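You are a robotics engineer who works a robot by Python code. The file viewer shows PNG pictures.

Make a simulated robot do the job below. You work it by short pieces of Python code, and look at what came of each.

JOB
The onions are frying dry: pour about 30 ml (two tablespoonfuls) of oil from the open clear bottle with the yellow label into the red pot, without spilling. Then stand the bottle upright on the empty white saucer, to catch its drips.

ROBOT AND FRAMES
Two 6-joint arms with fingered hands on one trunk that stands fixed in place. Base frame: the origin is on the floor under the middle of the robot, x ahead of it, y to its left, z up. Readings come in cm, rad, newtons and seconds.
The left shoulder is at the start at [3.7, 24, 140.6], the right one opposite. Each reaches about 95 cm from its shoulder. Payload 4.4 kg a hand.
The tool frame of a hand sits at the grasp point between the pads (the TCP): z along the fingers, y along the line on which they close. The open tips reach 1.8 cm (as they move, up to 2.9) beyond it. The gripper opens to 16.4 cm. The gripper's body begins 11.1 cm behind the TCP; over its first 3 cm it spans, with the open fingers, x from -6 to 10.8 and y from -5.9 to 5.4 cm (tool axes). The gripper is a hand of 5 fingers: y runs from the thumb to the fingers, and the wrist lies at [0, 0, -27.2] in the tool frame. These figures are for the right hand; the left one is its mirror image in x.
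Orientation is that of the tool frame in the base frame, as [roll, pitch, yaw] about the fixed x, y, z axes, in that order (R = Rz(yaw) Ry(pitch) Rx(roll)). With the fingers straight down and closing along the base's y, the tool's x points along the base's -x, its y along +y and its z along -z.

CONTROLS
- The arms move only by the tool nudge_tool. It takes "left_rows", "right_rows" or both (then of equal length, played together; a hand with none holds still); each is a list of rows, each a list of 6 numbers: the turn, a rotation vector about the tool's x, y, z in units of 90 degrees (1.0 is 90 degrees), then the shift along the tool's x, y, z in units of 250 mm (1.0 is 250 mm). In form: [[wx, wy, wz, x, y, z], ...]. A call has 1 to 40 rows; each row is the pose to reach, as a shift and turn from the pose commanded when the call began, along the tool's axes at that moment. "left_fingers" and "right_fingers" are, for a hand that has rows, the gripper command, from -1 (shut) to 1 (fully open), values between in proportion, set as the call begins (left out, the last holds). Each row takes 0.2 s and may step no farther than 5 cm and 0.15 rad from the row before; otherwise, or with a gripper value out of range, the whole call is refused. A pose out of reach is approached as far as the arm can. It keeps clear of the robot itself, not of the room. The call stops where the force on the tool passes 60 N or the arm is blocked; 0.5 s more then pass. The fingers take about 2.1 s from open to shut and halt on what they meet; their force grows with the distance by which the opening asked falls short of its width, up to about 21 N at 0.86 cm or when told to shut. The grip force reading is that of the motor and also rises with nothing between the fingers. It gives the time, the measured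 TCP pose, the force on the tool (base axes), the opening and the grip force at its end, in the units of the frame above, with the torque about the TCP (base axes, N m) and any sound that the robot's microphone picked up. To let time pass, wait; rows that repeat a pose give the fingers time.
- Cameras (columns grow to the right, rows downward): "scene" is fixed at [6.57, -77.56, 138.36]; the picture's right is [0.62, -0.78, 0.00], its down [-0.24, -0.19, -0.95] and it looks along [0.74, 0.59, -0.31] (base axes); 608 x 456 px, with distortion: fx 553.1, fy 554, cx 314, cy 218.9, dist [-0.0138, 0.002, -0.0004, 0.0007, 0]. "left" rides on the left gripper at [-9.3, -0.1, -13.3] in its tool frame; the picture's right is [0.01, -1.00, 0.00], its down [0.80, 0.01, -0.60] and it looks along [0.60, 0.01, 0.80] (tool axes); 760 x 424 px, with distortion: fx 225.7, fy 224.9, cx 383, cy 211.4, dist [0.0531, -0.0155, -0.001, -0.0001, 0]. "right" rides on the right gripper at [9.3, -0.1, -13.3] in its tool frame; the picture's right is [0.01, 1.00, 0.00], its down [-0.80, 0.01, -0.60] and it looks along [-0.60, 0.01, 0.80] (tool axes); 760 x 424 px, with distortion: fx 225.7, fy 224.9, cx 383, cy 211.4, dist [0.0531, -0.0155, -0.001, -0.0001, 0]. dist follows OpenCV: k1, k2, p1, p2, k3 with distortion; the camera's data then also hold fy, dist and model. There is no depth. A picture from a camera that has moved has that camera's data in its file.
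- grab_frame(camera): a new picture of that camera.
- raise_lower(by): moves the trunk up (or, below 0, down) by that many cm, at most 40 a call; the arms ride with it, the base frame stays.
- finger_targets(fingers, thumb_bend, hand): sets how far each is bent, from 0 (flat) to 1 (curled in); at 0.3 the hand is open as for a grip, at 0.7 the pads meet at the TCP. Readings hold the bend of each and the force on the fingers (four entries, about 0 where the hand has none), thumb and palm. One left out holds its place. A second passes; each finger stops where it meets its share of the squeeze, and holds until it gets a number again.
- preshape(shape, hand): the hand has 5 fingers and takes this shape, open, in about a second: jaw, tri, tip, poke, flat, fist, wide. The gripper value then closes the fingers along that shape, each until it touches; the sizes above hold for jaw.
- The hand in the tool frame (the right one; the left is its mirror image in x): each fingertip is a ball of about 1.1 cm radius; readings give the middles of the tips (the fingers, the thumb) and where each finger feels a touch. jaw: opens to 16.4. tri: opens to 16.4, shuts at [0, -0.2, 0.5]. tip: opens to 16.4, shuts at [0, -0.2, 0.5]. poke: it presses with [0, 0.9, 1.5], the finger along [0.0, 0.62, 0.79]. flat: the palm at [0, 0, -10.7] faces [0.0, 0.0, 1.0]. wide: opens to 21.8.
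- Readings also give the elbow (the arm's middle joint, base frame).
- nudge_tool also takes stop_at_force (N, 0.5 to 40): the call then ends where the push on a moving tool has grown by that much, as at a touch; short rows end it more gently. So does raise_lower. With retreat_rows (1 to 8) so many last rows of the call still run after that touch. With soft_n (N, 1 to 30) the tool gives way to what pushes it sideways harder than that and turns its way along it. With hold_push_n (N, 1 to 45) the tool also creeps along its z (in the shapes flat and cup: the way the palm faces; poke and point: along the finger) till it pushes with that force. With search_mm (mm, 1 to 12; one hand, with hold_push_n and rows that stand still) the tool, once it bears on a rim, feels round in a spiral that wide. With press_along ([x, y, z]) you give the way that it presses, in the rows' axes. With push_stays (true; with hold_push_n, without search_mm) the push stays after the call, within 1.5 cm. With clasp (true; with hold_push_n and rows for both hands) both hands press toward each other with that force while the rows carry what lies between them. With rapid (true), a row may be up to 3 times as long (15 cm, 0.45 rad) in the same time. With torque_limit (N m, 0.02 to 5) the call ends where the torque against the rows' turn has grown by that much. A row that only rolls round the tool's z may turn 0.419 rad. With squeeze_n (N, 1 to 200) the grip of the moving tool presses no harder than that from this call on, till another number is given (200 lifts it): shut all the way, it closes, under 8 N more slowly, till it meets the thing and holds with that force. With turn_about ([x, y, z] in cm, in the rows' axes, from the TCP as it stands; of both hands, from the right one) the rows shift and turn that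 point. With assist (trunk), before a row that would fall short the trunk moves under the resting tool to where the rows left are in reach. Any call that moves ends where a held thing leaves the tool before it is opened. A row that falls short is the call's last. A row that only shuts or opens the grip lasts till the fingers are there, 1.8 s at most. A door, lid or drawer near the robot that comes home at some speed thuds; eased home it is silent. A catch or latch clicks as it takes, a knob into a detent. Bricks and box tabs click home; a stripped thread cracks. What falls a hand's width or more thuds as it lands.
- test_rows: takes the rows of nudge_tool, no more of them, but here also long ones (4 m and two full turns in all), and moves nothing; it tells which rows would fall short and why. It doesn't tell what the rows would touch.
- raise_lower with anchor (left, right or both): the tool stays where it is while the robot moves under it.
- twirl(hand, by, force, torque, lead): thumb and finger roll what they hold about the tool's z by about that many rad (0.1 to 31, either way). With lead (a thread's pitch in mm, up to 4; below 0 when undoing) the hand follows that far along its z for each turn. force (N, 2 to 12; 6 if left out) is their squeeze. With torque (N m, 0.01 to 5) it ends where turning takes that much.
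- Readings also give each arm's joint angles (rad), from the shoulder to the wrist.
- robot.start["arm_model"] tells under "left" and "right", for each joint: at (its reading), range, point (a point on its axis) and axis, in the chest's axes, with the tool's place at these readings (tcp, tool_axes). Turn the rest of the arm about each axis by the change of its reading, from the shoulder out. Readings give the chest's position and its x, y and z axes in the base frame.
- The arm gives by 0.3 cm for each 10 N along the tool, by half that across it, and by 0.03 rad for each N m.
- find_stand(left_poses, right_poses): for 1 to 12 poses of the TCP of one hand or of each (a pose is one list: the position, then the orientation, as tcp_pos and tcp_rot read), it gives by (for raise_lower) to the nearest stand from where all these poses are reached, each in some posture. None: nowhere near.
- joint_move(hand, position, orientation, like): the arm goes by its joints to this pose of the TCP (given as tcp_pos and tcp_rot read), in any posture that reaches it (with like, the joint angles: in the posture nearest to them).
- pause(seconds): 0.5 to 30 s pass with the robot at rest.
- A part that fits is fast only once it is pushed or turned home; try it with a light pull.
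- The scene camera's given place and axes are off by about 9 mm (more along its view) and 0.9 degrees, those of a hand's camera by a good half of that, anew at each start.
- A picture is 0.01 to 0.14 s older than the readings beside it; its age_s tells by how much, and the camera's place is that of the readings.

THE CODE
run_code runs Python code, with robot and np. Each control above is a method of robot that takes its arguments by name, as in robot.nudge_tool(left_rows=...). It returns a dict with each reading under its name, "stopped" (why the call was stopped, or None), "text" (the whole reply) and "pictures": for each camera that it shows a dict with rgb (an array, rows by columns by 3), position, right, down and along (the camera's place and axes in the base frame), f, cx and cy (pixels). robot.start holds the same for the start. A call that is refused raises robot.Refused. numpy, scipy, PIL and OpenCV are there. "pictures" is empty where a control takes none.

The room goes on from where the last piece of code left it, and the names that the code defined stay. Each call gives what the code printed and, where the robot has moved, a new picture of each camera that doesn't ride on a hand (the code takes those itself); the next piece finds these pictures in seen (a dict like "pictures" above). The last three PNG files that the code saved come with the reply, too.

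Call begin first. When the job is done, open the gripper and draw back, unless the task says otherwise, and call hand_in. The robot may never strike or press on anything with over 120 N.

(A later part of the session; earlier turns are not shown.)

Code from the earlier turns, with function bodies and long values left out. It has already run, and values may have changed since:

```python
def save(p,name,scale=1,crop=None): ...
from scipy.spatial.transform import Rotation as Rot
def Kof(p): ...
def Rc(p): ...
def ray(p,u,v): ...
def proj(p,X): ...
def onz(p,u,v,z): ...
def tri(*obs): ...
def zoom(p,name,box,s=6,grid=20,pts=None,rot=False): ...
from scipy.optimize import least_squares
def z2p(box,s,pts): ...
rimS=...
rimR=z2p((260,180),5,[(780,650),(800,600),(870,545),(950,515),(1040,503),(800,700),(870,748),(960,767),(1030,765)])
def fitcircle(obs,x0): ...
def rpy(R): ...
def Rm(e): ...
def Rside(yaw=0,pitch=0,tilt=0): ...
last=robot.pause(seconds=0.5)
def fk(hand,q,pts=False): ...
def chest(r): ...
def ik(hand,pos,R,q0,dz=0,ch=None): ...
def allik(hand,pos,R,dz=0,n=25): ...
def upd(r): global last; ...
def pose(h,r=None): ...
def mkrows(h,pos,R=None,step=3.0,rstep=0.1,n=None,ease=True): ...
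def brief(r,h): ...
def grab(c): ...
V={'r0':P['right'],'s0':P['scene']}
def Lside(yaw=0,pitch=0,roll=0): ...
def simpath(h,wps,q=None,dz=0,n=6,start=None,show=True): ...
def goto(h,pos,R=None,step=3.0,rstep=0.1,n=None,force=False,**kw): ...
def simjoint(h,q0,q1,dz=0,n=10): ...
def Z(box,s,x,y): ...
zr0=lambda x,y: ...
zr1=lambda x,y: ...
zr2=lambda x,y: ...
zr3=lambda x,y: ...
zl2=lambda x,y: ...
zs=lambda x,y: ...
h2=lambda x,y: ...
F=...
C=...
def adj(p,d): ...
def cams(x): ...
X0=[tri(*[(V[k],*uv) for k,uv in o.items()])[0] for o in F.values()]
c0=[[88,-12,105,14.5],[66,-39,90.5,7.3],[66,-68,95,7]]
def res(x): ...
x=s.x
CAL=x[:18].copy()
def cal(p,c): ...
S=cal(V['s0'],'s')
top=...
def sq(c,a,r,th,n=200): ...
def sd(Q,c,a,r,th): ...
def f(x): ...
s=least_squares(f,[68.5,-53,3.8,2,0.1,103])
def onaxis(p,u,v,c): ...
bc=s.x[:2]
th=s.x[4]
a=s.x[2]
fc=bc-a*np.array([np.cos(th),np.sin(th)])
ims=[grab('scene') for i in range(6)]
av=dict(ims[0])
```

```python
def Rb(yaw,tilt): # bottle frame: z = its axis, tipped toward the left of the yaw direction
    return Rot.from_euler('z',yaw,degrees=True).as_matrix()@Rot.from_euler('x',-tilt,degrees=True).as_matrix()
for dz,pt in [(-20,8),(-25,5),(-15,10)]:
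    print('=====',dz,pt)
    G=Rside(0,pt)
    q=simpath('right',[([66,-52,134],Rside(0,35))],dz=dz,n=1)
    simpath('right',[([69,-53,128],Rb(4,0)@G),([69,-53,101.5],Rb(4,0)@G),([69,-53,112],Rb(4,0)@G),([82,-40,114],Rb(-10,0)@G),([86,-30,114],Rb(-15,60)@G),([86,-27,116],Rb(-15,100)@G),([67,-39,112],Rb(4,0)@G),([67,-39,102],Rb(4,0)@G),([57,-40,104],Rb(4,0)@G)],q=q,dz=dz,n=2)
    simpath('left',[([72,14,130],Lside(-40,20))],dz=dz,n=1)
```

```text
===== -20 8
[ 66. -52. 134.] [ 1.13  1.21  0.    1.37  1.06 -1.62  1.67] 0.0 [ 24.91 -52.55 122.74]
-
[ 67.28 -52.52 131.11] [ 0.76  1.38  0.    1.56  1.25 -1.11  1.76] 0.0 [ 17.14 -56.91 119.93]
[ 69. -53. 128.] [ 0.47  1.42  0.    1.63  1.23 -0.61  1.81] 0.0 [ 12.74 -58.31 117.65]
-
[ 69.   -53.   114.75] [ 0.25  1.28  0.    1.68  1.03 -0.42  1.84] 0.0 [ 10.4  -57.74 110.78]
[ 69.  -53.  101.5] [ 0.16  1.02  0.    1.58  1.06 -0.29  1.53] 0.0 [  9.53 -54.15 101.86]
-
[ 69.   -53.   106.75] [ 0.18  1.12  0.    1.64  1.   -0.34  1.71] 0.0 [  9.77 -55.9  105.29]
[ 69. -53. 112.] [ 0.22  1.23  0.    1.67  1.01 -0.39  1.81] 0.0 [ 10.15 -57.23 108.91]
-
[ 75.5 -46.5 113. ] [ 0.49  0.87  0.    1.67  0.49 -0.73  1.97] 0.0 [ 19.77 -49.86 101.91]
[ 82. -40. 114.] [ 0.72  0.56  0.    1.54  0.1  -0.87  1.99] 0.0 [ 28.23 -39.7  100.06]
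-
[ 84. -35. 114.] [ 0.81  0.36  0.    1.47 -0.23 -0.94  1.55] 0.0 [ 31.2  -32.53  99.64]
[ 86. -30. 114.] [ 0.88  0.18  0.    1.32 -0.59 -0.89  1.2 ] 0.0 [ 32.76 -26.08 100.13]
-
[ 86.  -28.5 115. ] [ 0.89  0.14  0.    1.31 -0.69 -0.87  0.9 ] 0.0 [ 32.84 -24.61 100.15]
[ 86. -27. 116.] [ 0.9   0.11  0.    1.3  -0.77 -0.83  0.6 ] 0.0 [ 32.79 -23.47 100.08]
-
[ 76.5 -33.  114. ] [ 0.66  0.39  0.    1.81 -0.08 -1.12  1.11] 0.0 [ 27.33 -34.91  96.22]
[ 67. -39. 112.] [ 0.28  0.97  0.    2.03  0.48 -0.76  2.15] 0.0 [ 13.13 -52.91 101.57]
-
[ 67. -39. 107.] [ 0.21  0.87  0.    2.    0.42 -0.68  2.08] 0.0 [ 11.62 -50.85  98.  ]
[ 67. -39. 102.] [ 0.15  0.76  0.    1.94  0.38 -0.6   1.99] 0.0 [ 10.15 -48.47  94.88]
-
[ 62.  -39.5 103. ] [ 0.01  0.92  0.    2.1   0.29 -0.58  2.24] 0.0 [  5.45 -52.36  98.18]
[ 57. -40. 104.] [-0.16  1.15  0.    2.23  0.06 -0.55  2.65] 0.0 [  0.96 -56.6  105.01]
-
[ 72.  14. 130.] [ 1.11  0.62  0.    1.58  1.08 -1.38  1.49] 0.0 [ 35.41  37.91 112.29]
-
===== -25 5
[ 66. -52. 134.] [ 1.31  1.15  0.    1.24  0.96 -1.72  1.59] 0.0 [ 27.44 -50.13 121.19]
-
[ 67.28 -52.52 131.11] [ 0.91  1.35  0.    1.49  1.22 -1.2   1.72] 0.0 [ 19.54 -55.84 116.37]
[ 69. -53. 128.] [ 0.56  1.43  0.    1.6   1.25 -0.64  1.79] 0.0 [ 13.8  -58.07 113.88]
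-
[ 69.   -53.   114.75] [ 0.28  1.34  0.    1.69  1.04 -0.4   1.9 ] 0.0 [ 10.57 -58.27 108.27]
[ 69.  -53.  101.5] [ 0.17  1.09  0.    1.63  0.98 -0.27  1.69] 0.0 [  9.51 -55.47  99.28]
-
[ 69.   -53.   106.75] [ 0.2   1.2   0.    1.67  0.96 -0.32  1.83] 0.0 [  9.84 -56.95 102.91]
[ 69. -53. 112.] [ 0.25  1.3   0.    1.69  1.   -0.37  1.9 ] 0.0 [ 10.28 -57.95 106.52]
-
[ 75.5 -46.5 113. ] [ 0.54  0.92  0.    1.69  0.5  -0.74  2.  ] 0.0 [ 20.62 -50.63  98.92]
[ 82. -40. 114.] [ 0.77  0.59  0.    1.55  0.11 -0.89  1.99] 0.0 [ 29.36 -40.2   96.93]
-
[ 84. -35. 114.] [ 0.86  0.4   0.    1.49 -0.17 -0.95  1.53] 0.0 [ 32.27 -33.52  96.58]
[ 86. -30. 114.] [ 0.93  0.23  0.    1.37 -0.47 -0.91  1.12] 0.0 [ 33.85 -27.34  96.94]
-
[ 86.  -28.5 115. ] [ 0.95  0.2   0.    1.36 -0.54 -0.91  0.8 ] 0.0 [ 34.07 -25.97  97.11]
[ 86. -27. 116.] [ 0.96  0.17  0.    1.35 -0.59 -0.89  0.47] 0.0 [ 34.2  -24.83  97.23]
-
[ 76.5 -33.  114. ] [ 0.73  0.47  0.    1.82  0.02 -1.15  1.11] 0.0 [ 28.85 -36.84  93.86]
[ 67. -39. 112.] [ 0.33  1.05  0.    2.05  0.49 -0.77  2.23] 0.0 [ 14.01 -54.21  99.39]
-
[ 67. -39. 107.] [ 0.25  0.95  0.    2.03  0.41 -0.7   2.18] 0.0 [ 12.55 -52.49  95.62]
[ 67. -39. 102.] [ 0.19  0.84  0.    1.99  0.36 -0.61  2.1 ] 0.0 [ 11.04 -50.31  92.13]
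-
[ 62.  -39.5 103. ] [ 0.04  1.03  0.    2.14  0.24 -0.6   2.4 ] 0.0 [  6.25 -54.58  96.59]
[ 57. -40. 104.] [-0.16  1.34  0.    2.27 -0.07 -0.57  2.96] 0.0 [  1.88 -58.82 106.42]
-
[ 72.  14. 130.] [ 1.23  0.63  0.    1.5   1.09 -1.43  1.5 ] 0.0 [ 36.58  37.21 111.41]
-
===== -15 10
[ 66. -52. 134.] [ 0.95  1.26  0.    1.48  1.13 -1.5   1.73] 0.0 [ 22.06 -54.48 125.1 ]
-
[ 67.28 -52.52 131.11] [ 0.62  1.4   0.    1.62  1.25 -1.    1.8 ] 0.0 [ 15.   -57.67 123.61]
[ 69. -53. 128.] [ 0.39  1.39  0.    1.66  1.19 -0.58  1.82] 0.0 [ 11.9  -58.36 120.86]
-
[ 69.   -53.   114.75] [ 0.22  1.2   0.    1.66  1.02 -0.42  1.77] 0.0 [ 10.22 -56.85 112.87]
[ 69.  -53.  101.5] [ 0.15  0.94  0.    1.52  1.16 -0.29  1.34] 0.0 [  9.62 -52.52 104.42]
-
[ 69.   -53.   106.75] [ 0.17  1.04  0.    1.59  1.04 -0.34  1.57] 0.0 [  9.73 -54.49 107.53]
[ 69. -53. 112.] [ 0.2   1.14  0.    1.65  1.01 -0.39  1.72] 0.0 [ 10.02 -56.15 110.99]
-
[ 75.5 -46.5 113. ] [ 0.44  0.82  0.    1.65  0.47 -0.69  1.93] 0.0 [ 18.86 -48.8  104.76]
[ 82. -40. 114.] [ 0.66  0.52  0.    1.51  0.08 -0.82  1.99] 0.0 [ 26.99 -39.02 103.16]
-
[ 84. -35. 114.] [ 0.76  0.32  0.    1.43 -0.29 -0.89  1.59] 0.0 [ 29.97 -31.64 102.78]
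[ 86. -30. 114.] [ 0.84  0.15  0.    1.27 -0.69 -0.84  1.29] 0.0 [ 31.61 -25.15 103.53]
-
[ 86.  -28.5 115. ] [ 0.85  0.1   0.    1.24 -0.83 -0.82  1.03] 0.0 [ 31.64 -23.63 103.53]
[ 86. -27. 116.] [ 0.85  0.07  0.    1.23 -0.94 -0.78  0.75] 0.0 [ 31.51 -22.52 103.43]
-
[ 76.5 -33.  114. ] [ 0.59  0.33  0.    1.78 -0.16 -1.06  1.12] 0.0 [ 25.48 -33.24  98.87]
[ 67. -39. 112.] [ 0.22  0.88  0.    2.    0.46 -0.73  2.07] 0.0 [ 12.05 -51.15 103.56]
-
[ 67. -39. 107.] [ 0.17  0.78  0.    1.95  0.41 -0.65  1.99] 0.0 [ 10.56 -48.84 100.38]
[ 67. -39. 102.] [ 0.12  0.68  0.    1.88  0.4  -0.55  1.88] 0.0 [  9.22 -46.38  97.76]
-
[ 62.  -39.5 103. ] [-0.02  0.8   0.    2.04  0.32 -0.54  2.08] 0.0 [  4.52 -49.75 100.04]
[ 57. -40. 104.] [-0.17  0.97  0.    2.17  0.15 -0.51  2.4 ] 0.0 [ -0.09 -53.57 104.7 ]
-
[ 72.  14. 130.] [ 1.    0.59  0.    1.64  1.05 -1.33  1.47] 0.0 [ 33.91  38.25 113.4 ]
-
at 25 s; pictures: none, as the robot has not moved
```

```python
G=Rside(0,8)
goto('right',[68,-53,131],Rb(4,0)@G)
r=upd(robot.raise_lower(by=-18,anchor='both'));brief(r,'right');brief(r,'left');print(r['chest position'],r['chest axes'])
def weigh(s=10,h='right'):
    r=upd(robot.pause(seconds=s));return np.array(r[h+'_mean force'])
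print('tare level',weigh(10))
goto('right',[72,-40,132],Rb(-10,95)@G)
print('tare rolled',weigh(10))
goto('right',[68,-53,131],Rb(4,0)@G)
V['r4']=grab('right');save(V['r4'],'a.png',2)
```

```text
right t 27.6 stop None pos [68.14, -52.85, 131.06] rot [-3.128, -1.428, 0.053] q [0.143, 1.288, 0.0, 1.733, 0.913, -0.34, 1.97] F [-0.5, -0.5, 0.4] w 16.38
right t 30.8 stop None pos [68.02, -52.85, 131.21] rot [-3.126, -1.428, 0.051] q [0.363, 1.625, 0.0, 1.702, 1.286, -0.478, 1.951] F [0.7, 0.0, 0.0] w 16.38
left t 30.8 stop None pos [72.08, 14.0, 129.9] rot [3.124, 1.222, 2.43] q [1.061, 0.641, 0.0, 1.672, 1.082, -1.367, 1.522] F [-0.4, 0.8, -0.2] w 16.39
[1.56, -0.23, 121.91] [[0.9994, 0.0001, -0.0339], [0.0, 1.0, 0.002], [0.0339, -0.002, 0.9994]]
tare level [-0.06  0.02  0.01]
right t 46.8 stop None pos [71.87, -40.23, 131.88] rot [1.557, 0.087, 1.26] q [0.784, 0.726, 0.0, 1.977, 0.012, -1.279, 0.501] F [0.4, 0.0, -0.9] w 16.38
tare rolled [-0.05 -0.05 -0.01]
right t 63.3 stop None pos [68.06, -52.85, 131.19] rot [3.116, -1.435, 0.088] q [0.353, 1.627, 0.0, 1.709, 1.26, -0.464, 1.974] F [0.2, 1.2, -0.1] w 16.38
at 63 s; pictures: scene, a.png
```

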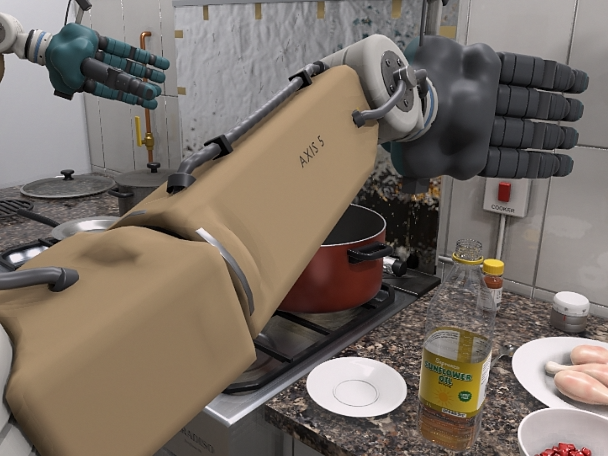

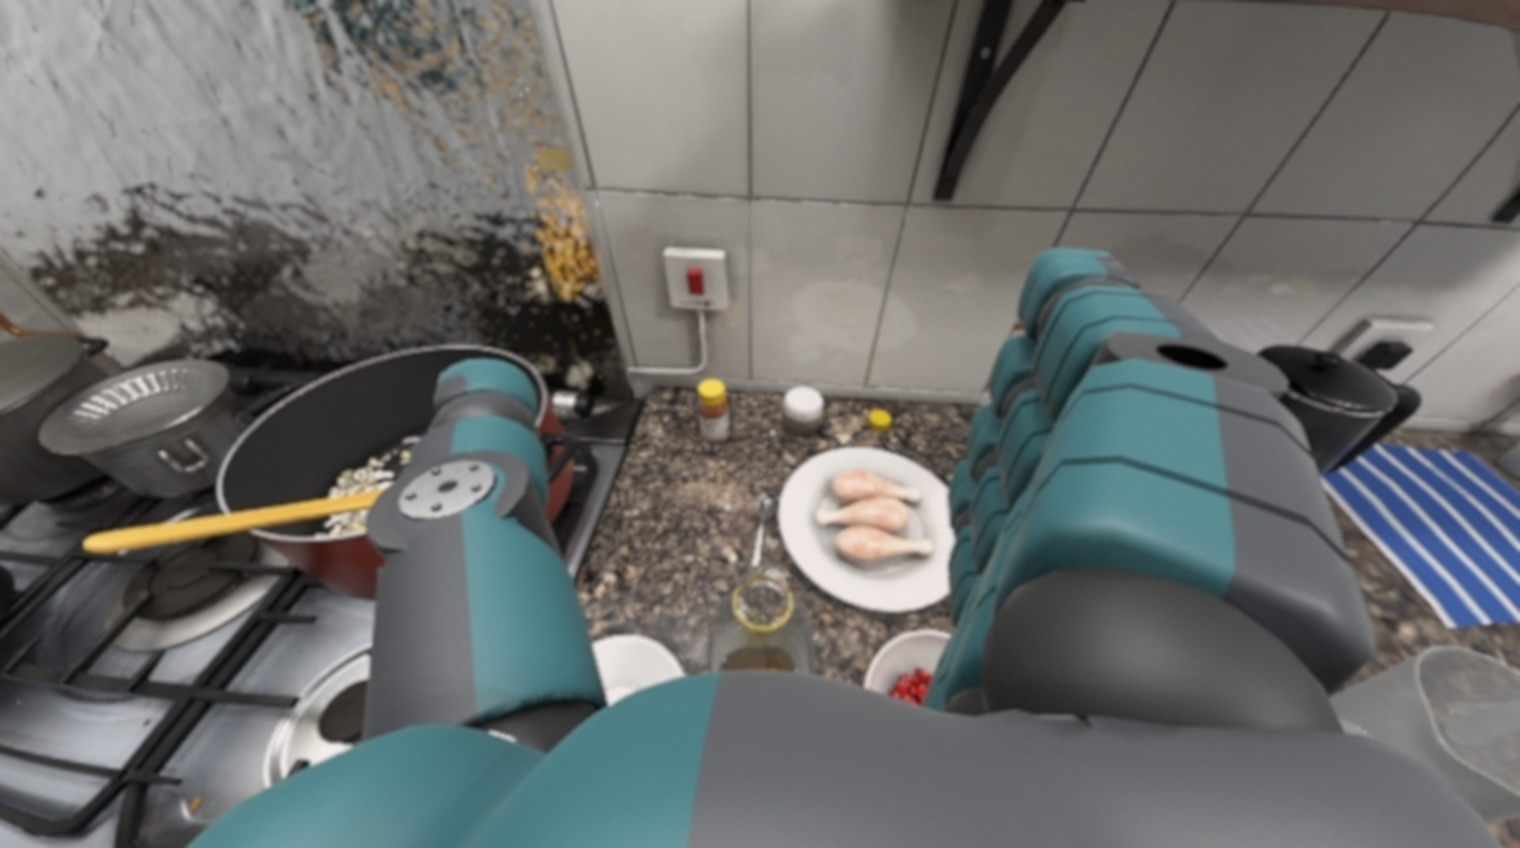

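```python
Rg=Rb(4,0)@G
B0=np.array([68.53,-53.03,88.8])
r=upd(robot.nudge_tool(right_rows=[[0]*6]*4,right_fingers=0.55));print(r['right_width'],r['right_fingertips'])
pg=np.array([B0[0],B0[1],101.5])-0.8*Rg[:,2]
goto('right',pg+[0,0,16],Rg)
V['r5']=grab('right');p=cal(V['r5'],'r')
ring=np.c_[68.56+1.75*np.cos(np.arange(12)*np.pi/6),-53.07+1.75*np.sin(np.arange(12)*np.pi/6),np.full(12,114.02)]
lab=np.c_[sq(B0[:2],4.05,2.8,0.06,40),np.full(40,102.1)]
zoom(p,'a.png',(250,100,520,360),4,pts=proj(p,np.r_[ring,lab]))
```

```text
12.7 [[4.3, 7.31, 0.68], [1.39, 7.35, 0.73], [-1.35, 7.39, 0.68], [-4.31, 7.4, 0.75], [-0.09, -7.7, 0.35]]
right t 67.1 stop None pos [67.65, -53.11, 117.6] rot [-3.126, -1.436, 0.059] q [0.127, 1.456, 0.0, 1.761, 0.911, -0.288, 2.136] F [0.2, -0.3, 1.1] w 12.7
at 67 s; pictures: scene, a.png
```

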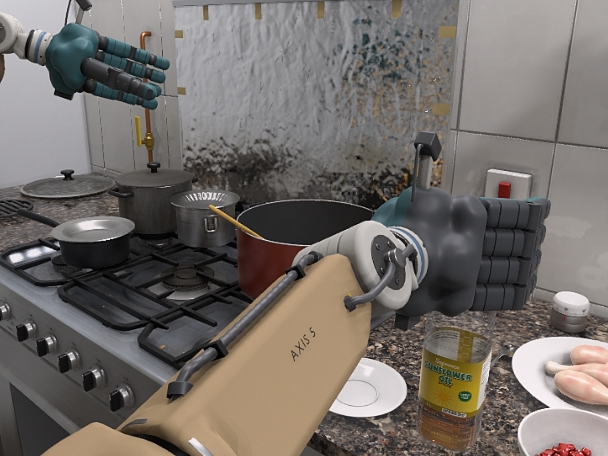

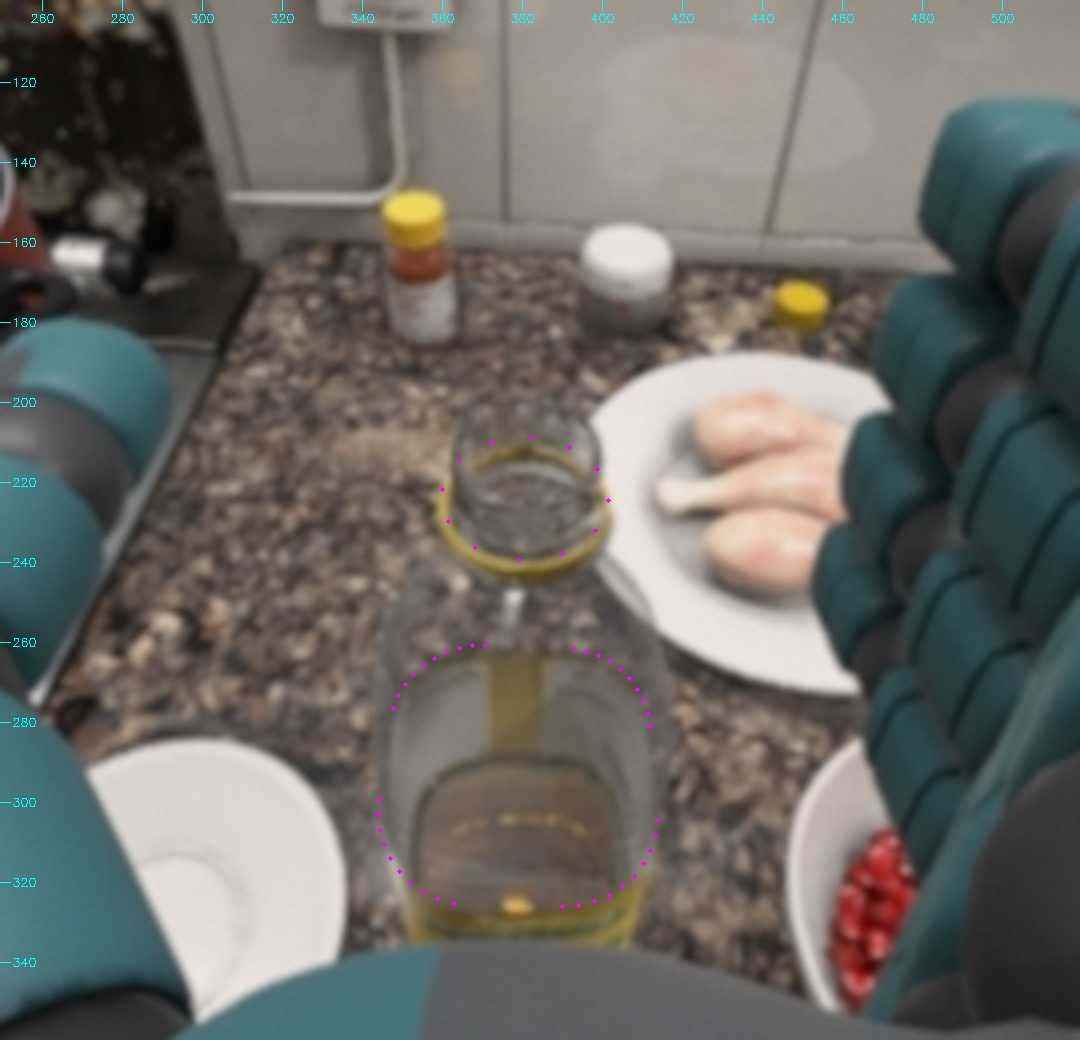

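```python
pg=np.array([B0[0],B0[1],101.4])-0.1*Rg[:,2]+0.17*Rg[:,1]
goto('right',pg+[0,0,8],Rg,stop_at_force=4)
goto('right',pg,Rg,stop_at_force=4)
print(pg,last['right_finger forces'])
V['r6']=grab('right');p=cal(V['r6'],'r')
zoom(p,'a.png',(200,0,560,360),3,pts=proj(p,np.r_[ring,lab]))
V['l3']=grab('left');zoom(V['l3'],'b.png',(500,40,700,240),5)
```

```text
right t 71.4 stop None pos [68.39, -52.95, 109.26] rot [3.134, -1.424, 0.074] q [0.126, 1.22, 0.0, 1.71, 0.88, -0.295, 1.923] F [0.9, 0.3, -0.2] w 12.7
right t 75.0 stop None pos [68.5, -53.25, 101.4] rot [-3.111, -1.434, 0.036] q [0.105, 1.035, 0.0, 1.613, 1.047, -0.223, 1.564] F [-0.2, -0.3, -0.3] w 12.7
[ 68.44 -53.21 101.41] [0.1, 0.0, 0.0, 0.0, 0.0, 0.0]
at 75 s; pictures: scene, a.png, b.png
```

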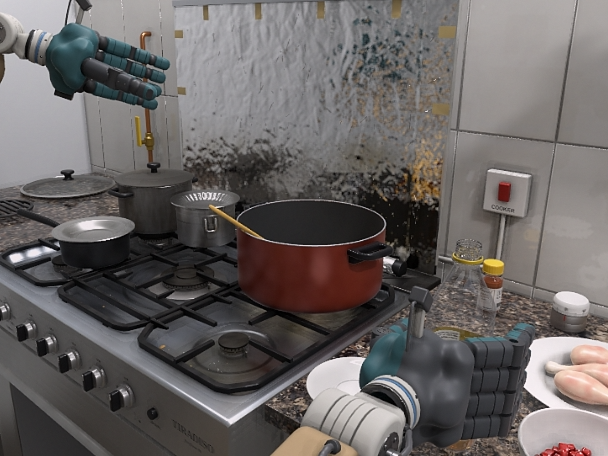

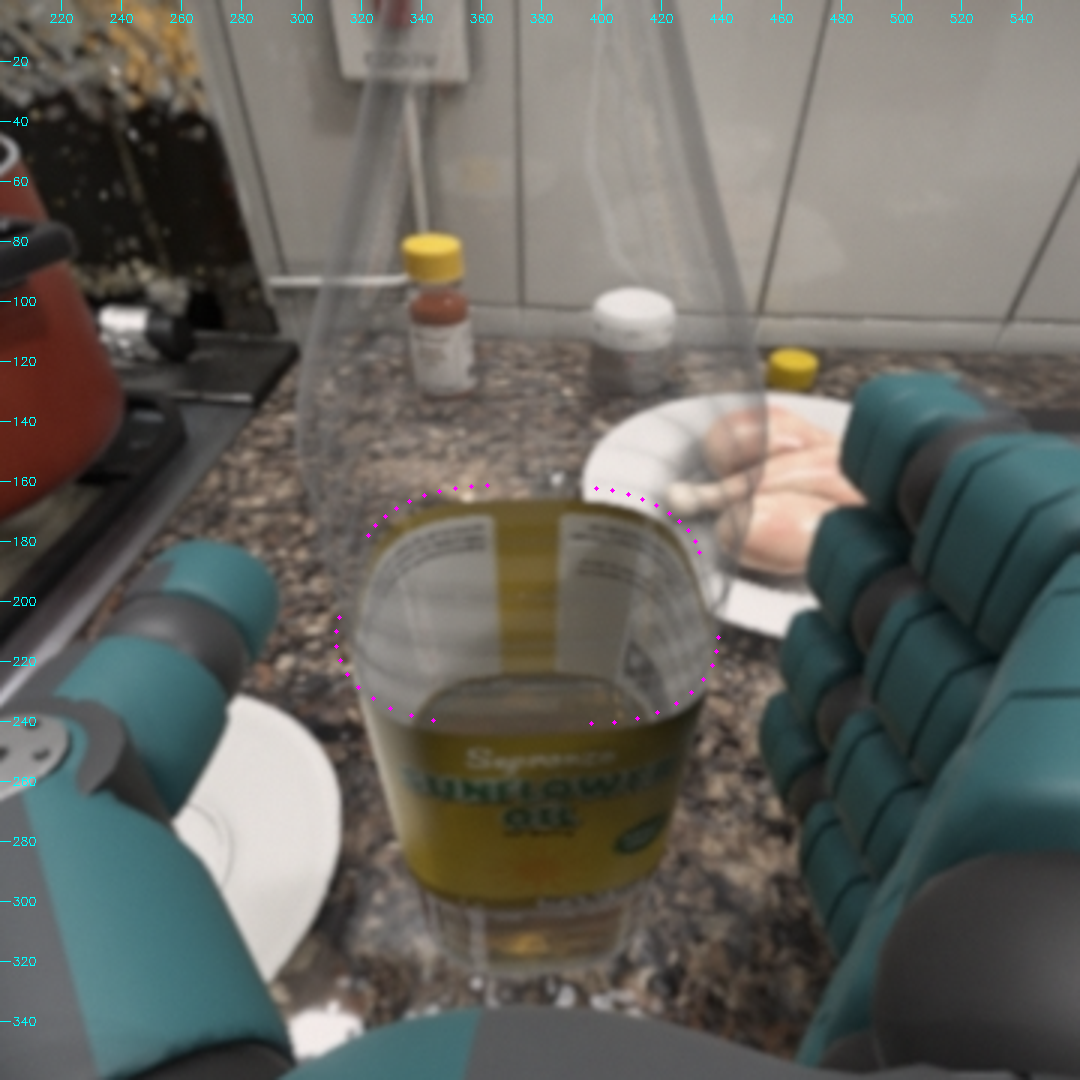

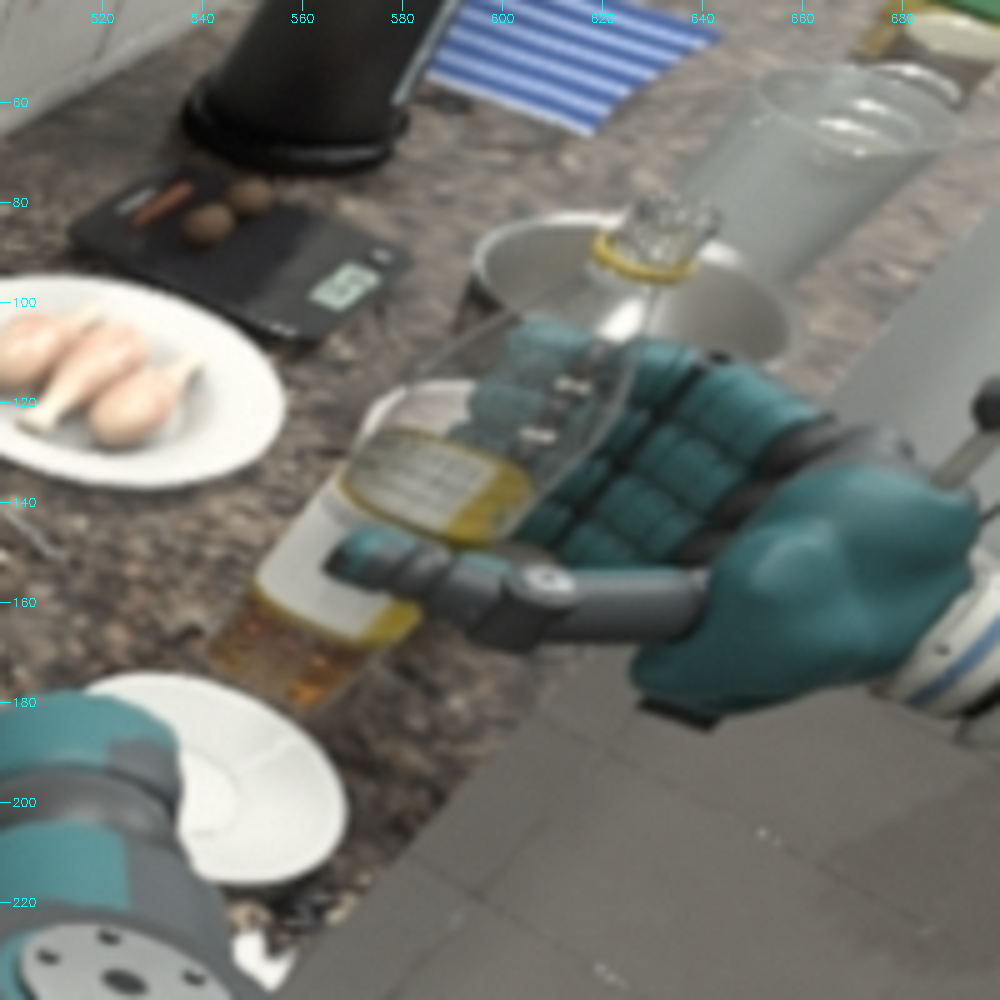

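```python
def fing(r,h='right'):
    print({k:r[k] for k in r if k.startswith(h) and any(s in k for s in ['finger','width','bend','touch','mean','torque'])})
r=upd(robot.nudge_tool(right_rows=[[0]*6]*3,right_fingers=0.08));fing(r)
r=upd(robot.nudge_tool(right_rows=[[0]*6]*10,right_fingers=-1,squeeze_n=5));fing(r);brief(r,'right')
r=upd(robot.nudge_tool(right_rows=[[0]*6]*8,right_fingers=-1,squeeze_n=14));fing(r);brief(r,'right')
V['r7']=grab('right');p=cal(V['r7'],'r')
zoom(p,'a.png',(200,0,560,360),3,pts=proj(p,np.r_[ring,lab]))
```

```text
{'right_mean force': [-0.02, -0.1, -0.03], 'right_torque': [-0.03, 0.04, -0.05], 'right_width': 8.94, 'right_finger_force': 0.0, 'right_bend': [0.48, 0.49], 'right_finger forces': [0.0, 0.1, 0.0, 0.0, 0.1, 0.0], 'right_fingertips': [[4.32, 5.59, 0.66], [1.43, 5.49, 0.67], [-1.43, 5.59, 0.68], [-4.26, 5.59, 0.67], [0.0, -5.76, 0.32]]}
{'right_mean force': [0.06, -0.41, 0.19], 'right_torque': [-0.07, -0.01, 0.02], 'right_width': 7.47, 'right_finger_force': 4.7, 'right_bend': [0.53, 0.5], 'right_finger forces': [0.3, 1.0, 2.1, 1.8, 4.2, 0.0], 'right_fingertips': [[4.34, 4.54, 0.69], [1.39, 4.6, 0.6], [-1.43, 4.42, 0.6], [-4.34, 4.47, 0.73], [0.0, -5.52, 0.36]], 'right_touch': [[4.28, 3.5, 0.51], [1.4, 3.47, 0.61], [-1.39, 3.66, 0.59], [-4.36, 3.68, 0.66], [0.01, -4.29, 0.36]]}
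right t 80.1 stop None pos [68.49, -53.27, 101.42] rot [-3.125, -1.433, 0.052] q [0.105, 1.037, 0.0, 1.613, 1.044, -0.225, 1.566] F [-0.5, -0.9, 0.3] w 7.47
{'right_mean force': [0.08, -0.76, 0.2], 'right_torque': [-0.11, -0.02, 0.03], 'right_width': 7.22, 'right_finger_force': 13.6, 'right_bend': [0.54, 0.51], 'right_finger forces': [1.4, 2.7, 5.1, 4.5, 12.9, 0.0], 'right_fingertips': [[4.31, 4.52, 0.7], [1.44, 4.45, 0.7], [-1.43, 4.42, 0.6], [-4.34, 4.47, 0.73], [-0.02, -5.37, 0.33]], 'right_touch': [[4.23, 3.5, 0.49], [1.4, 3.5, 0.49], [-1.4, 3.51, 0.56], [-4.35, 3.51, 0.73], [-0.04, -4.15, 0.28]]}
right t 81.8 stop None pos [68.52, -53.22, 101.42] rot [-3.135, -1.434, 0.061] q [0.105, 1.035, 0.0, 1.613, 1.038, -0.227, 1.569] F [-0.3, 0.3, 0.5] w 7.22
at 82 s; pictures: scene, a.png
```

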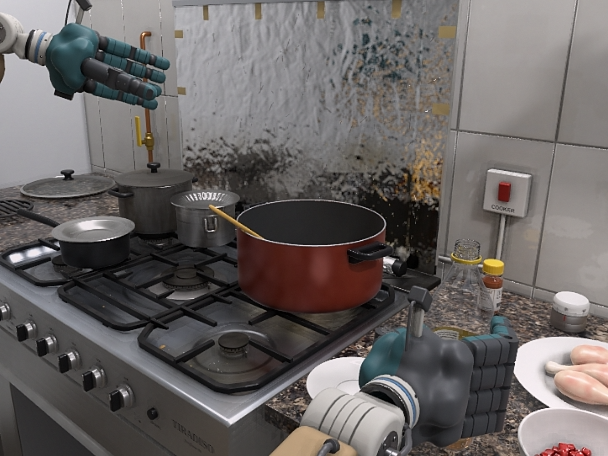

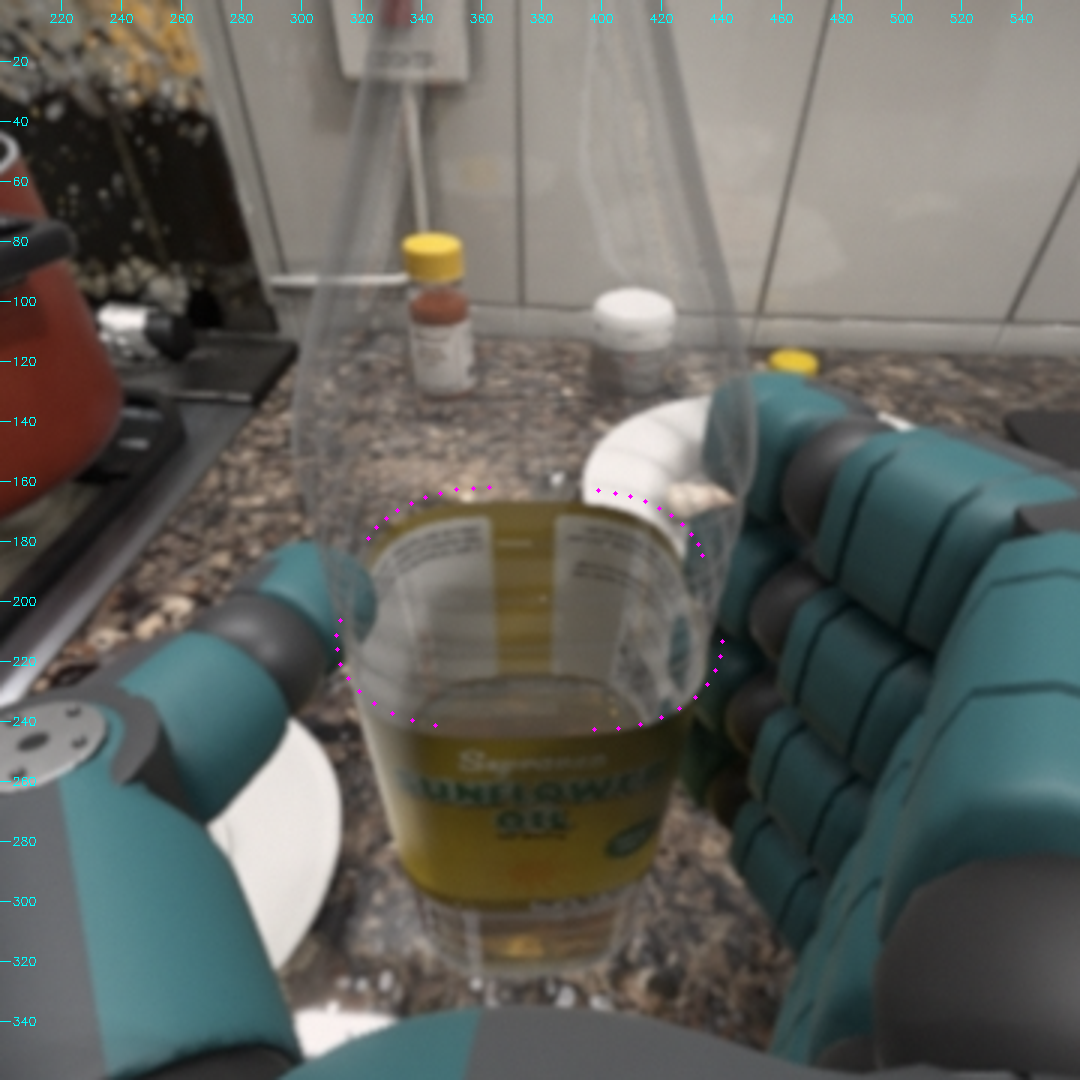

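```python
pG,RG=pose('right')
goto('right',pG+[0,0,3],RG,step=1)
print(weigh(2));fing(last)
goto('right',pG+[0,0,13],RG,step=1.5)
robot.pause(seconds=1)
W0=[weigh(30),weigh(30)];print(W0);fing(last)
V['r8']=grab('right');V['l4']=grab('left');V['s4']=grab('scene')
zoom(V['r8'],'a.png',(200,0,560,360),3)
zoom(V['l4'],'b.png',(540,0,740,200),5)
```

```text
right t 83.1 stop None pos [68.63, -53.4, 104.47] rot [-3.114, -1.43, 0.04] q [0.112, 1.103, 0.0, 1.651, 0.962, -0.251, 1.721] F [0.6, -0.1, -2.9] w 7.22
[ 0.05  0.13 -3.25]
{'right_mean force': [0.05, 0.13, -3.25], 'right_torque': [0.0, 0.03, 0.01], 'right_width': 7.22, 'right_finger_force': 13.9, 'right_bend': [0.54, 0.51], 'right_finger forces': [1.6, 2.7, 4.8, 3.9, 13.2, 0.0], 'right_fingertips': [[4.31, 4.33, 0.57], [1.36, 4.38, 0.61], [-1.46, 4.4, 0.55], [-4.24, 4.34, 0.64], [-0.02, -5.37, 0.33]], 'right_touch': [[4.29, 3.53, 0.47], [1.38, 3.53, 0.51], [-1.45, 3.49, 0.61], [-4.32, 3.48, 0.72], [0.05, -4.22, 0.35]]}
right t 88.1 stop None pos [68.52, -53.16, 114.53] rot [3.133, -1.435, 0.079] q [0.147, 1.346, 0.0, 1.737, 0.904, -0.307, 2.03] F [0.7, -0.1, -3.0] w 7.22
[array([ 0.03, -0.01, -3.11]), array([-0.06,  0.  , -3.08])]
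{'right_mean force': [-0.06, 0.0, -3.08], 'right_torque': [-0.03, -0.03, 0.04], 'right_width': 7.23, 'right_finger_force': 14.7, 'right_bend': [0.54, 0.51], 'right_finger forces': [1.5, 2.8, 4.9, 3.9, 13.4, 0.1], 'right_fingertips': [[4.27, 4.45, 0.7], [1.36, 4.38, 0.61], [-1.42, 4.42, 0.72], [-4.29, 4.33, 0.71], [-0.02, -5.37, 0.33]], 'right_touch': [[4.22, 3.5, 0.6], [1.42, 3.5, 0.51], [-1.4, 3.46, 0.61], [-4.28, 3.47, 0.74], [-0.01, -4.2, 0.36]]}
at 149 s; pictures: scene, a.png, b.png
```

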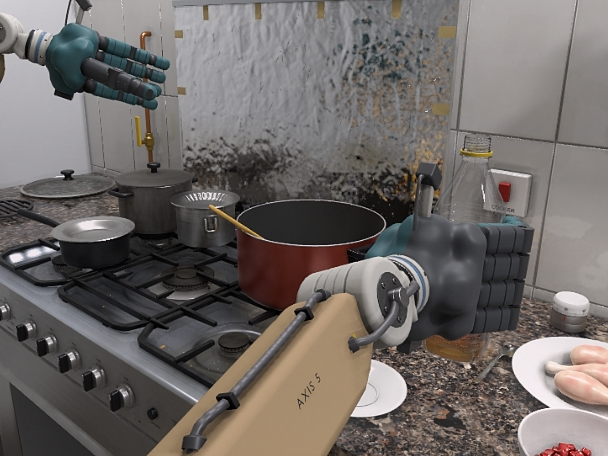

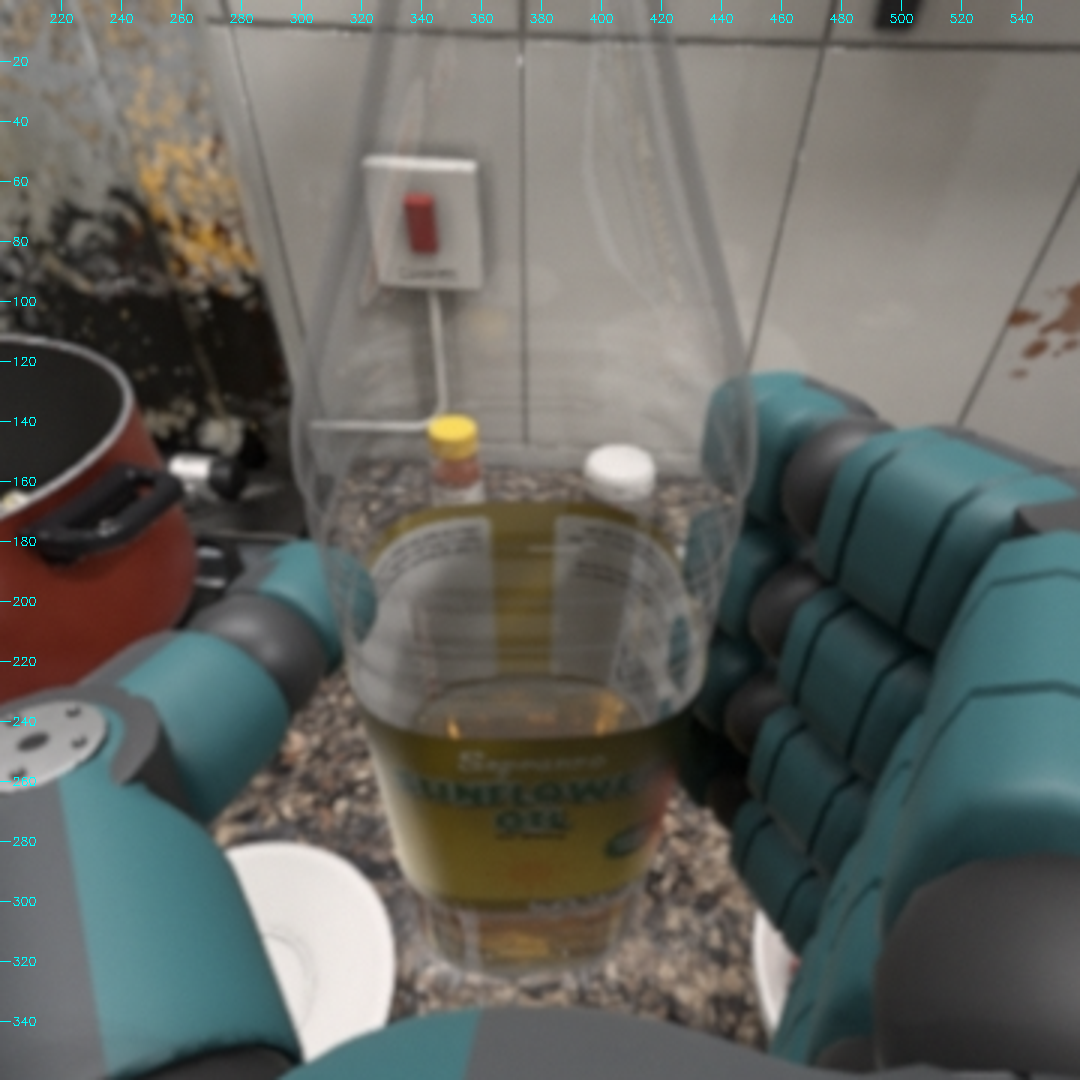

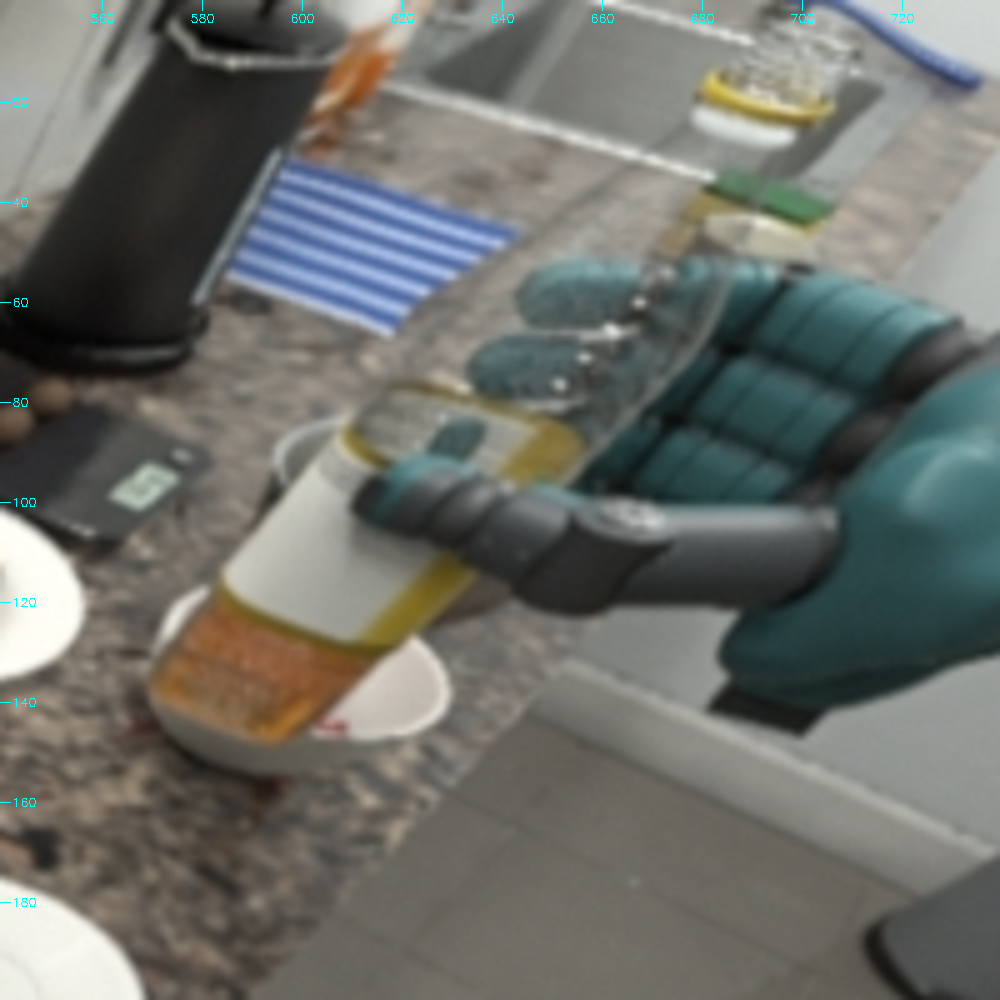

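```python
# bottle in tool frame
Bt=RG.T@(np.array([68.53,-52.9,88.8])-pG); Rbt=RG.T@Rb(4,0)
print(Bt,Rbt)
g=0.1
xx,yy,zz=np.meshgrid(np.arange(-4.2,4.2,g)+g/2,np.arange(-4.2,4.2,g)+g/2,np.arange(0.15,27,g),indexing='ij')
hh=[0,0.8,13.5,15,17.5,19.4,21.8,24.1,24.8,27.1];aa=[3.3,3.72,3.72,3.9,3.9,3.5,2.6,1.5,1.3,1.3];rr=[2,2.2,2.2,3.2,3.5,3.4,2.6,1.5,1.3,1.3]
A=np.interp(zz,hh,aa);Rr=np.interp(zz,hh,rr)
qx=np.abs(xx)-(A-Rr);qy=np.abs(yy)-(A-Rr)
ins=np.hypot(np.maximum(qx,0),np.maximum(qy,0))+np.minimum(np.maximum(qx,qy),0)-Rr<0
vy,vz=yy[ins],zz[ins];print('capacity',ins.sum()*g**3)
def hts(t): t=np.radians(t);return vz*np.cos(t)-vy*np.sin(t)
def lip(t): t=np.radians(t);return min(27.05*np.cos(t)-1.3*np.sin(t),24.8*np.cos(t)-1.3*np.sin(t)+0) if t>np.pi/2 else 27.05*np.cos(t)-1.3*np.sin(t)
def lip(t): t=np.radians(t);return max(27.05*np.cos(t),24.8*np.cos(t))-1.3*np.sin(t)
for t in [70,80,84,86,87,88,89,90,91,92,93,94,96]: print(t,((hts(t)<lip(t)).sum()*g**3).round(0),end='; ')
print('level for 315',np.sort(vz)[int(315/g**3)])
R3=cal(V['r3'],'r');R2=cal(V['r2'],'r');L2=cal(V['l2'],'l')
print('handle',[onz(R3,*h2(*a),103) for a in [(520,338),(550,340),(572,290),(540,288)]],onz(S,*Z((200,180),5,850,385),102.5),onz(S,*Z((200,180),5,960,350),102.5))
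print('spat',tri((R3,*h2(495,333)),(L2,*zl2(290,478))))
p=cal(V['r8'],'r');pT,RT=pose('right')
for uv in [(180,270),(200,235),(240,210),(290,185)]:
    o,d=ray(p,*uv);o=RT.T@(o-pT);d=RT.T@d;print(uv,o+d*(0.5-o[0])/d[0])
save(V['r8'],'a.png',2)
```

```text
[-12.5   -0.31   1.75] [[ 0.14 -0.    0.99]
 [-0.   -1.   -0.  ]
 [ 0.99 -0.   -0.14]]
capacity 1089.0280000000002
70 1006.0; 80 777.0; 84 594.0; 86 502.0; 87 456.0; 88 411.0; 89 365.0; 90 320.0; 91 281.0; 92 243.0; 93 205.0; 94 168.0; 96 102.0; level for 315 6.3500000000000005
handle [array([ 84.7, -25. , 103. ]), array([ 84.56, -28.28, 103.  ]), array([ 91.14, -29.79, 103.  ]), array([ 91.27, -26.14, 103.  ])] [ 85.53 -28.5  102.5 ] [ 91.13 -29.64 102.5 ]
spat (array([ 93.88, -12.6 ,  88.43]), [0.51, 0.51])
(180, 270) [ 0.5  -8.68 -6.58]
(200, 235) [ 0.5  -9.26 -4.33]
(240, 210) [ 0.5  -8.36 -2.11]
(290, 185) [ 0.5  -6.41  0.98]
at 149 s; pictures: a.png
```

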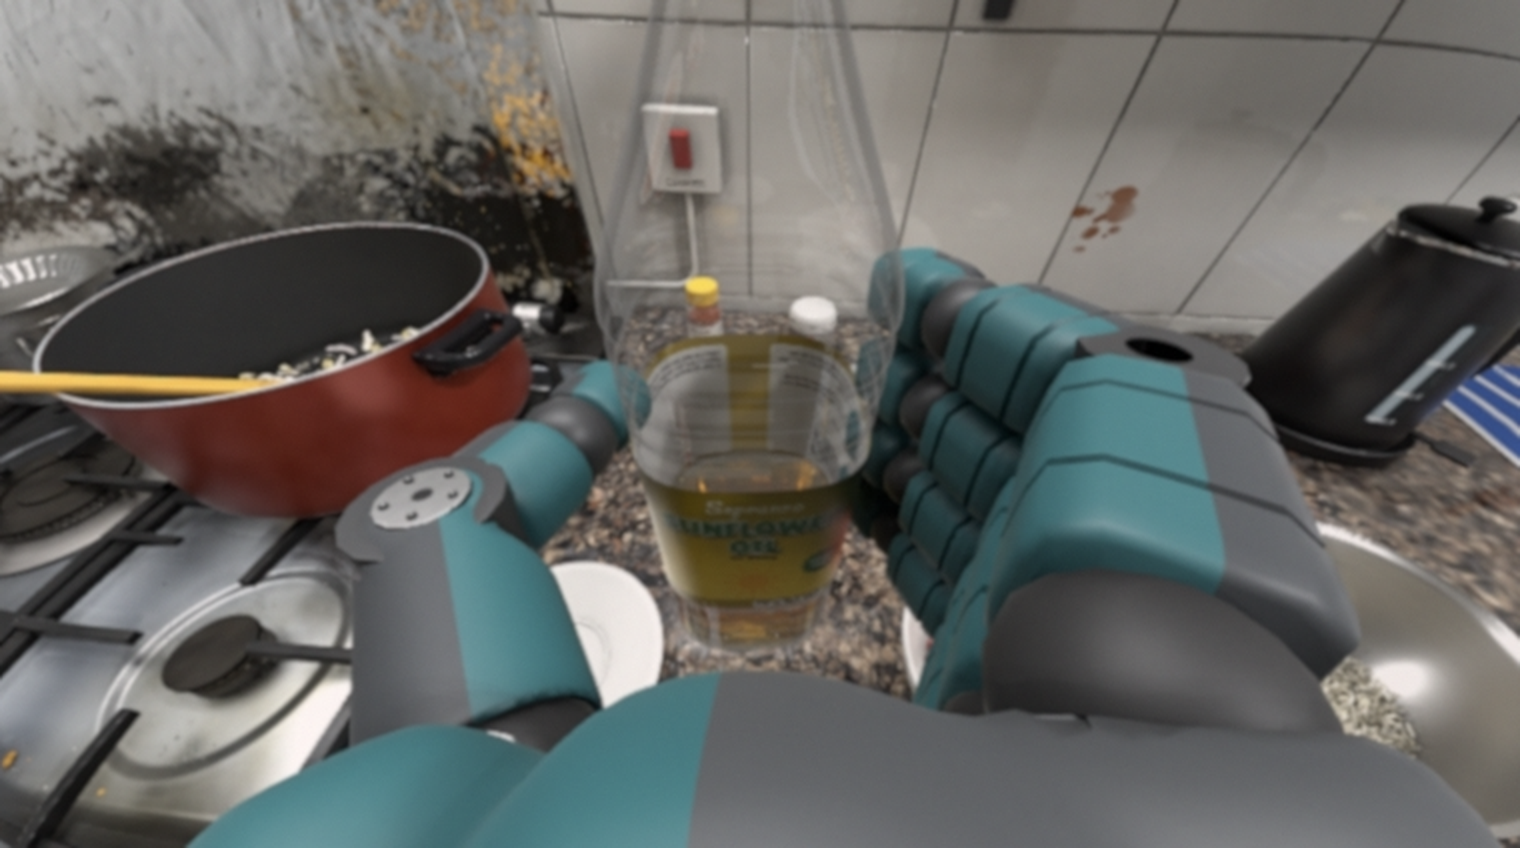

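```python
Mt=Bt+Rbt@np.array([0,0,27.05])
def toolR(yaw,tilt): return Rb(yaw,tilt)@Rbt.T
def tiltnow(r=None):
    p,R=pose('right',r);ax=R@Rbt[:,2];return np.degrees(np.arccos(ax[2]))
def mouth(r=None):
    p,R=pose('right',r);return p+R@Mt
# point clouds
hand=[[x,y,z] for x in(-1.3,1.3) for y,z in[(-6.6,1.5),(-8.4,-2),(-9.4,-4.5),(-9,-7),(-7,-11)]]+[[x,y,z] for x in(-6.4,0,6.4) for y in(-5.9,5.9) for z in(-10,-17)]+[[x,y,z] for x in(-6,6) for y,z in[(5.7,1.8),(9,-5)]]+[[12,y,z] for y in(-2.5,2.5) for z in(-11,-16)]+[[x,y,-27] for x in(-5,5) for y in(-5,5)]
bot=[Bt+Rbt@np.array([a*np.cos(t),a*np.sin(t),h]) for h,a in[(0,4.3),(6,4.3),(12,4.3),(18,4.1),(22,2.8),(27,1.6)] for t in np.arange(12)*np.pi/6]
cloud=np.array(hand+bot)
tt=np.linspace(0,2*np.pi,90)
obst=np.r_[np.concatenate([np.c_[90.9+15.1*np.cos(tt),-10.7+15.1*np.sin(tt),np.full(90,z)] for z in(104.3,100,96)]),[[x,y,103.6] for x in np.linspace(84,92,6) for y in np.linspace(-30.5,-25,5)],np.linspace([71.5,-2.75,110.5],[90,-11,93],20),[[106.6,-43.2,99]]]
def clear(p,R):
    Q=cloud@R.T+p;D=np.linalg.norm(Q[:,None]-obst[None],axis=2);i,j=np.unravel_index(D.argmin(),D.shape);return round(D.min(),1),cloud[i],obst[j]
YAW=-15
Pp=np.array([92,-14.5,115.6])-toolR(YAW,90)@Mt;print(Pp)
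way=[(np.array([78,-46,117.]),-5,0),(np.array([85,-38,118.]),YAW,40),(Pp+[0,-1.5,1.5],YAW,70),(Pp,YAW,84),(Pp,YAW,95)]
p0,R0=pose('right')
for p1,yw,t in way:
    R1=toolR(yw,t);w=Rot.from_matrix(R0.T@R1).as_rotvec()
    for s_ in (.33,.66,1): print(t,clear(p0+(p1-p0)*s_,R0@Rot.from_rotvec(w*s_).as_matrix()))
    p0,R0=p1,R1
simpath('right',[(p1,toolR(yw,t)) for p1,yw,t in way],n=1)
simpath('left',[([81,4,122],Lside(-48,12))],n=2)
```

```text
[ 88.23 -28.43 115.92]
0 (np.float64(19.2), array([-12.21,  -4.04,   3.87]), array([ 84. , -30.5, 103.6]))
0 (np.float64(15.6), array([-12.21,  -4.04,   3.87]), array([ 84. , -30.5, 103.6]))
0 (np.float64(12.2), array([-12.21,  -4.04,   3.87]), array([ 84. , -30.5, 103.6]))
40 (np.float64(11.8), array([-12.5 ,  -4.61,   1.74]), array([ 84. , -30.5, 103.6]))
40 (np.float64(10.1), array([-1.3, -8.4, -2. ]), array([ 84. , -30.5, 103.6]))
40 (np.float64(8.0), array([-1.3, -9.4, -4.5]), array([ 84. , -30.5, 103.6]))
70 (np.float64(6.7), array([-1.3, -9.4, -4.5]), array([ 84.  , -29.12, 103.6 ]))
70 (np.float64(5.6), array([-1.3, -9.4, -4.5]), array([ 84.  , -27.75, 103.6 ]))
70 (np.float64(4.4), array([-1.3, -9.4, -4.5]), array([ 84.94, -24.57, 104.3 ]))
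84 (np.float64(3.9), array([-1.3, -9.4, -4.5]), array([ 84.94, -24.57, 104.3 ]))
84 (np.float64(3.3), array([ 1.3, -9.4, -4.5]), array([ 84.94, -24.57, 104.3 ]))
84 (np.float64(2.5), array([ 1.3, -9.4, -4.5]), array([ 84.94, -24.57, 104.3 ]))
95 (np.float64(2.4), array([ 1.3, -9.4, -4.5]), array([ 84.94, -24.57, 104.3 ]))
95 (np.float64(2.5), array([ 1.3, -9.4, -4.5]), array([ 84.94, -24.57, 104.3 ]))
95 (np.float64(2.7), array([ 1.3, -9.4, -4.5]), array([ 84.94, -24.57, 104.3 ]))
[ 78. -46. 117.] [ 0.59  0.83  0.    1.64  0.42 -0.78  1.98] 0.0 [ 23.02 -48.34 104.56]
-
[ 85. -38. 118.] [ 0.86  0.4   0.    1.43 -0.28 -0.93  1.44] 0.0 [ 32.45 -33.61 103.09]
-
[ 88.23 -29.93 117.42] [ 0.95  0.2   0.    1.24 -0.63 -0.85  1.08] 0.0 [ 34.5  -25.84 103.88]
-
[ 88.23 -28.43 115.92] [ 0.93  0.15  0.    1.22 -0.75 -0.81  0.92] 0.0 [ 33.93 -24.47 102.93]
-
[ 88.23 -28.43 115.92] [ 0.93  0.15  0.    1.21 -0.79 -0.78  0.76] 0.0 [ 33.73 -24.42 102.64]
-
[ 76.5    9.05 125.92] [ 1.05  0.47  0.    1.49  1.04 -1.22  1.31] 0.0 [ 36.02  33.77 109.72]
[ 81.   4. 122.] [ 1.07  0.34  0.    1.26  1.09 -1.05  1.06] 0.0 [ 36.81  29.28 109.  ]
-
at 149 s; pictures: none, as the robot has not moved
```

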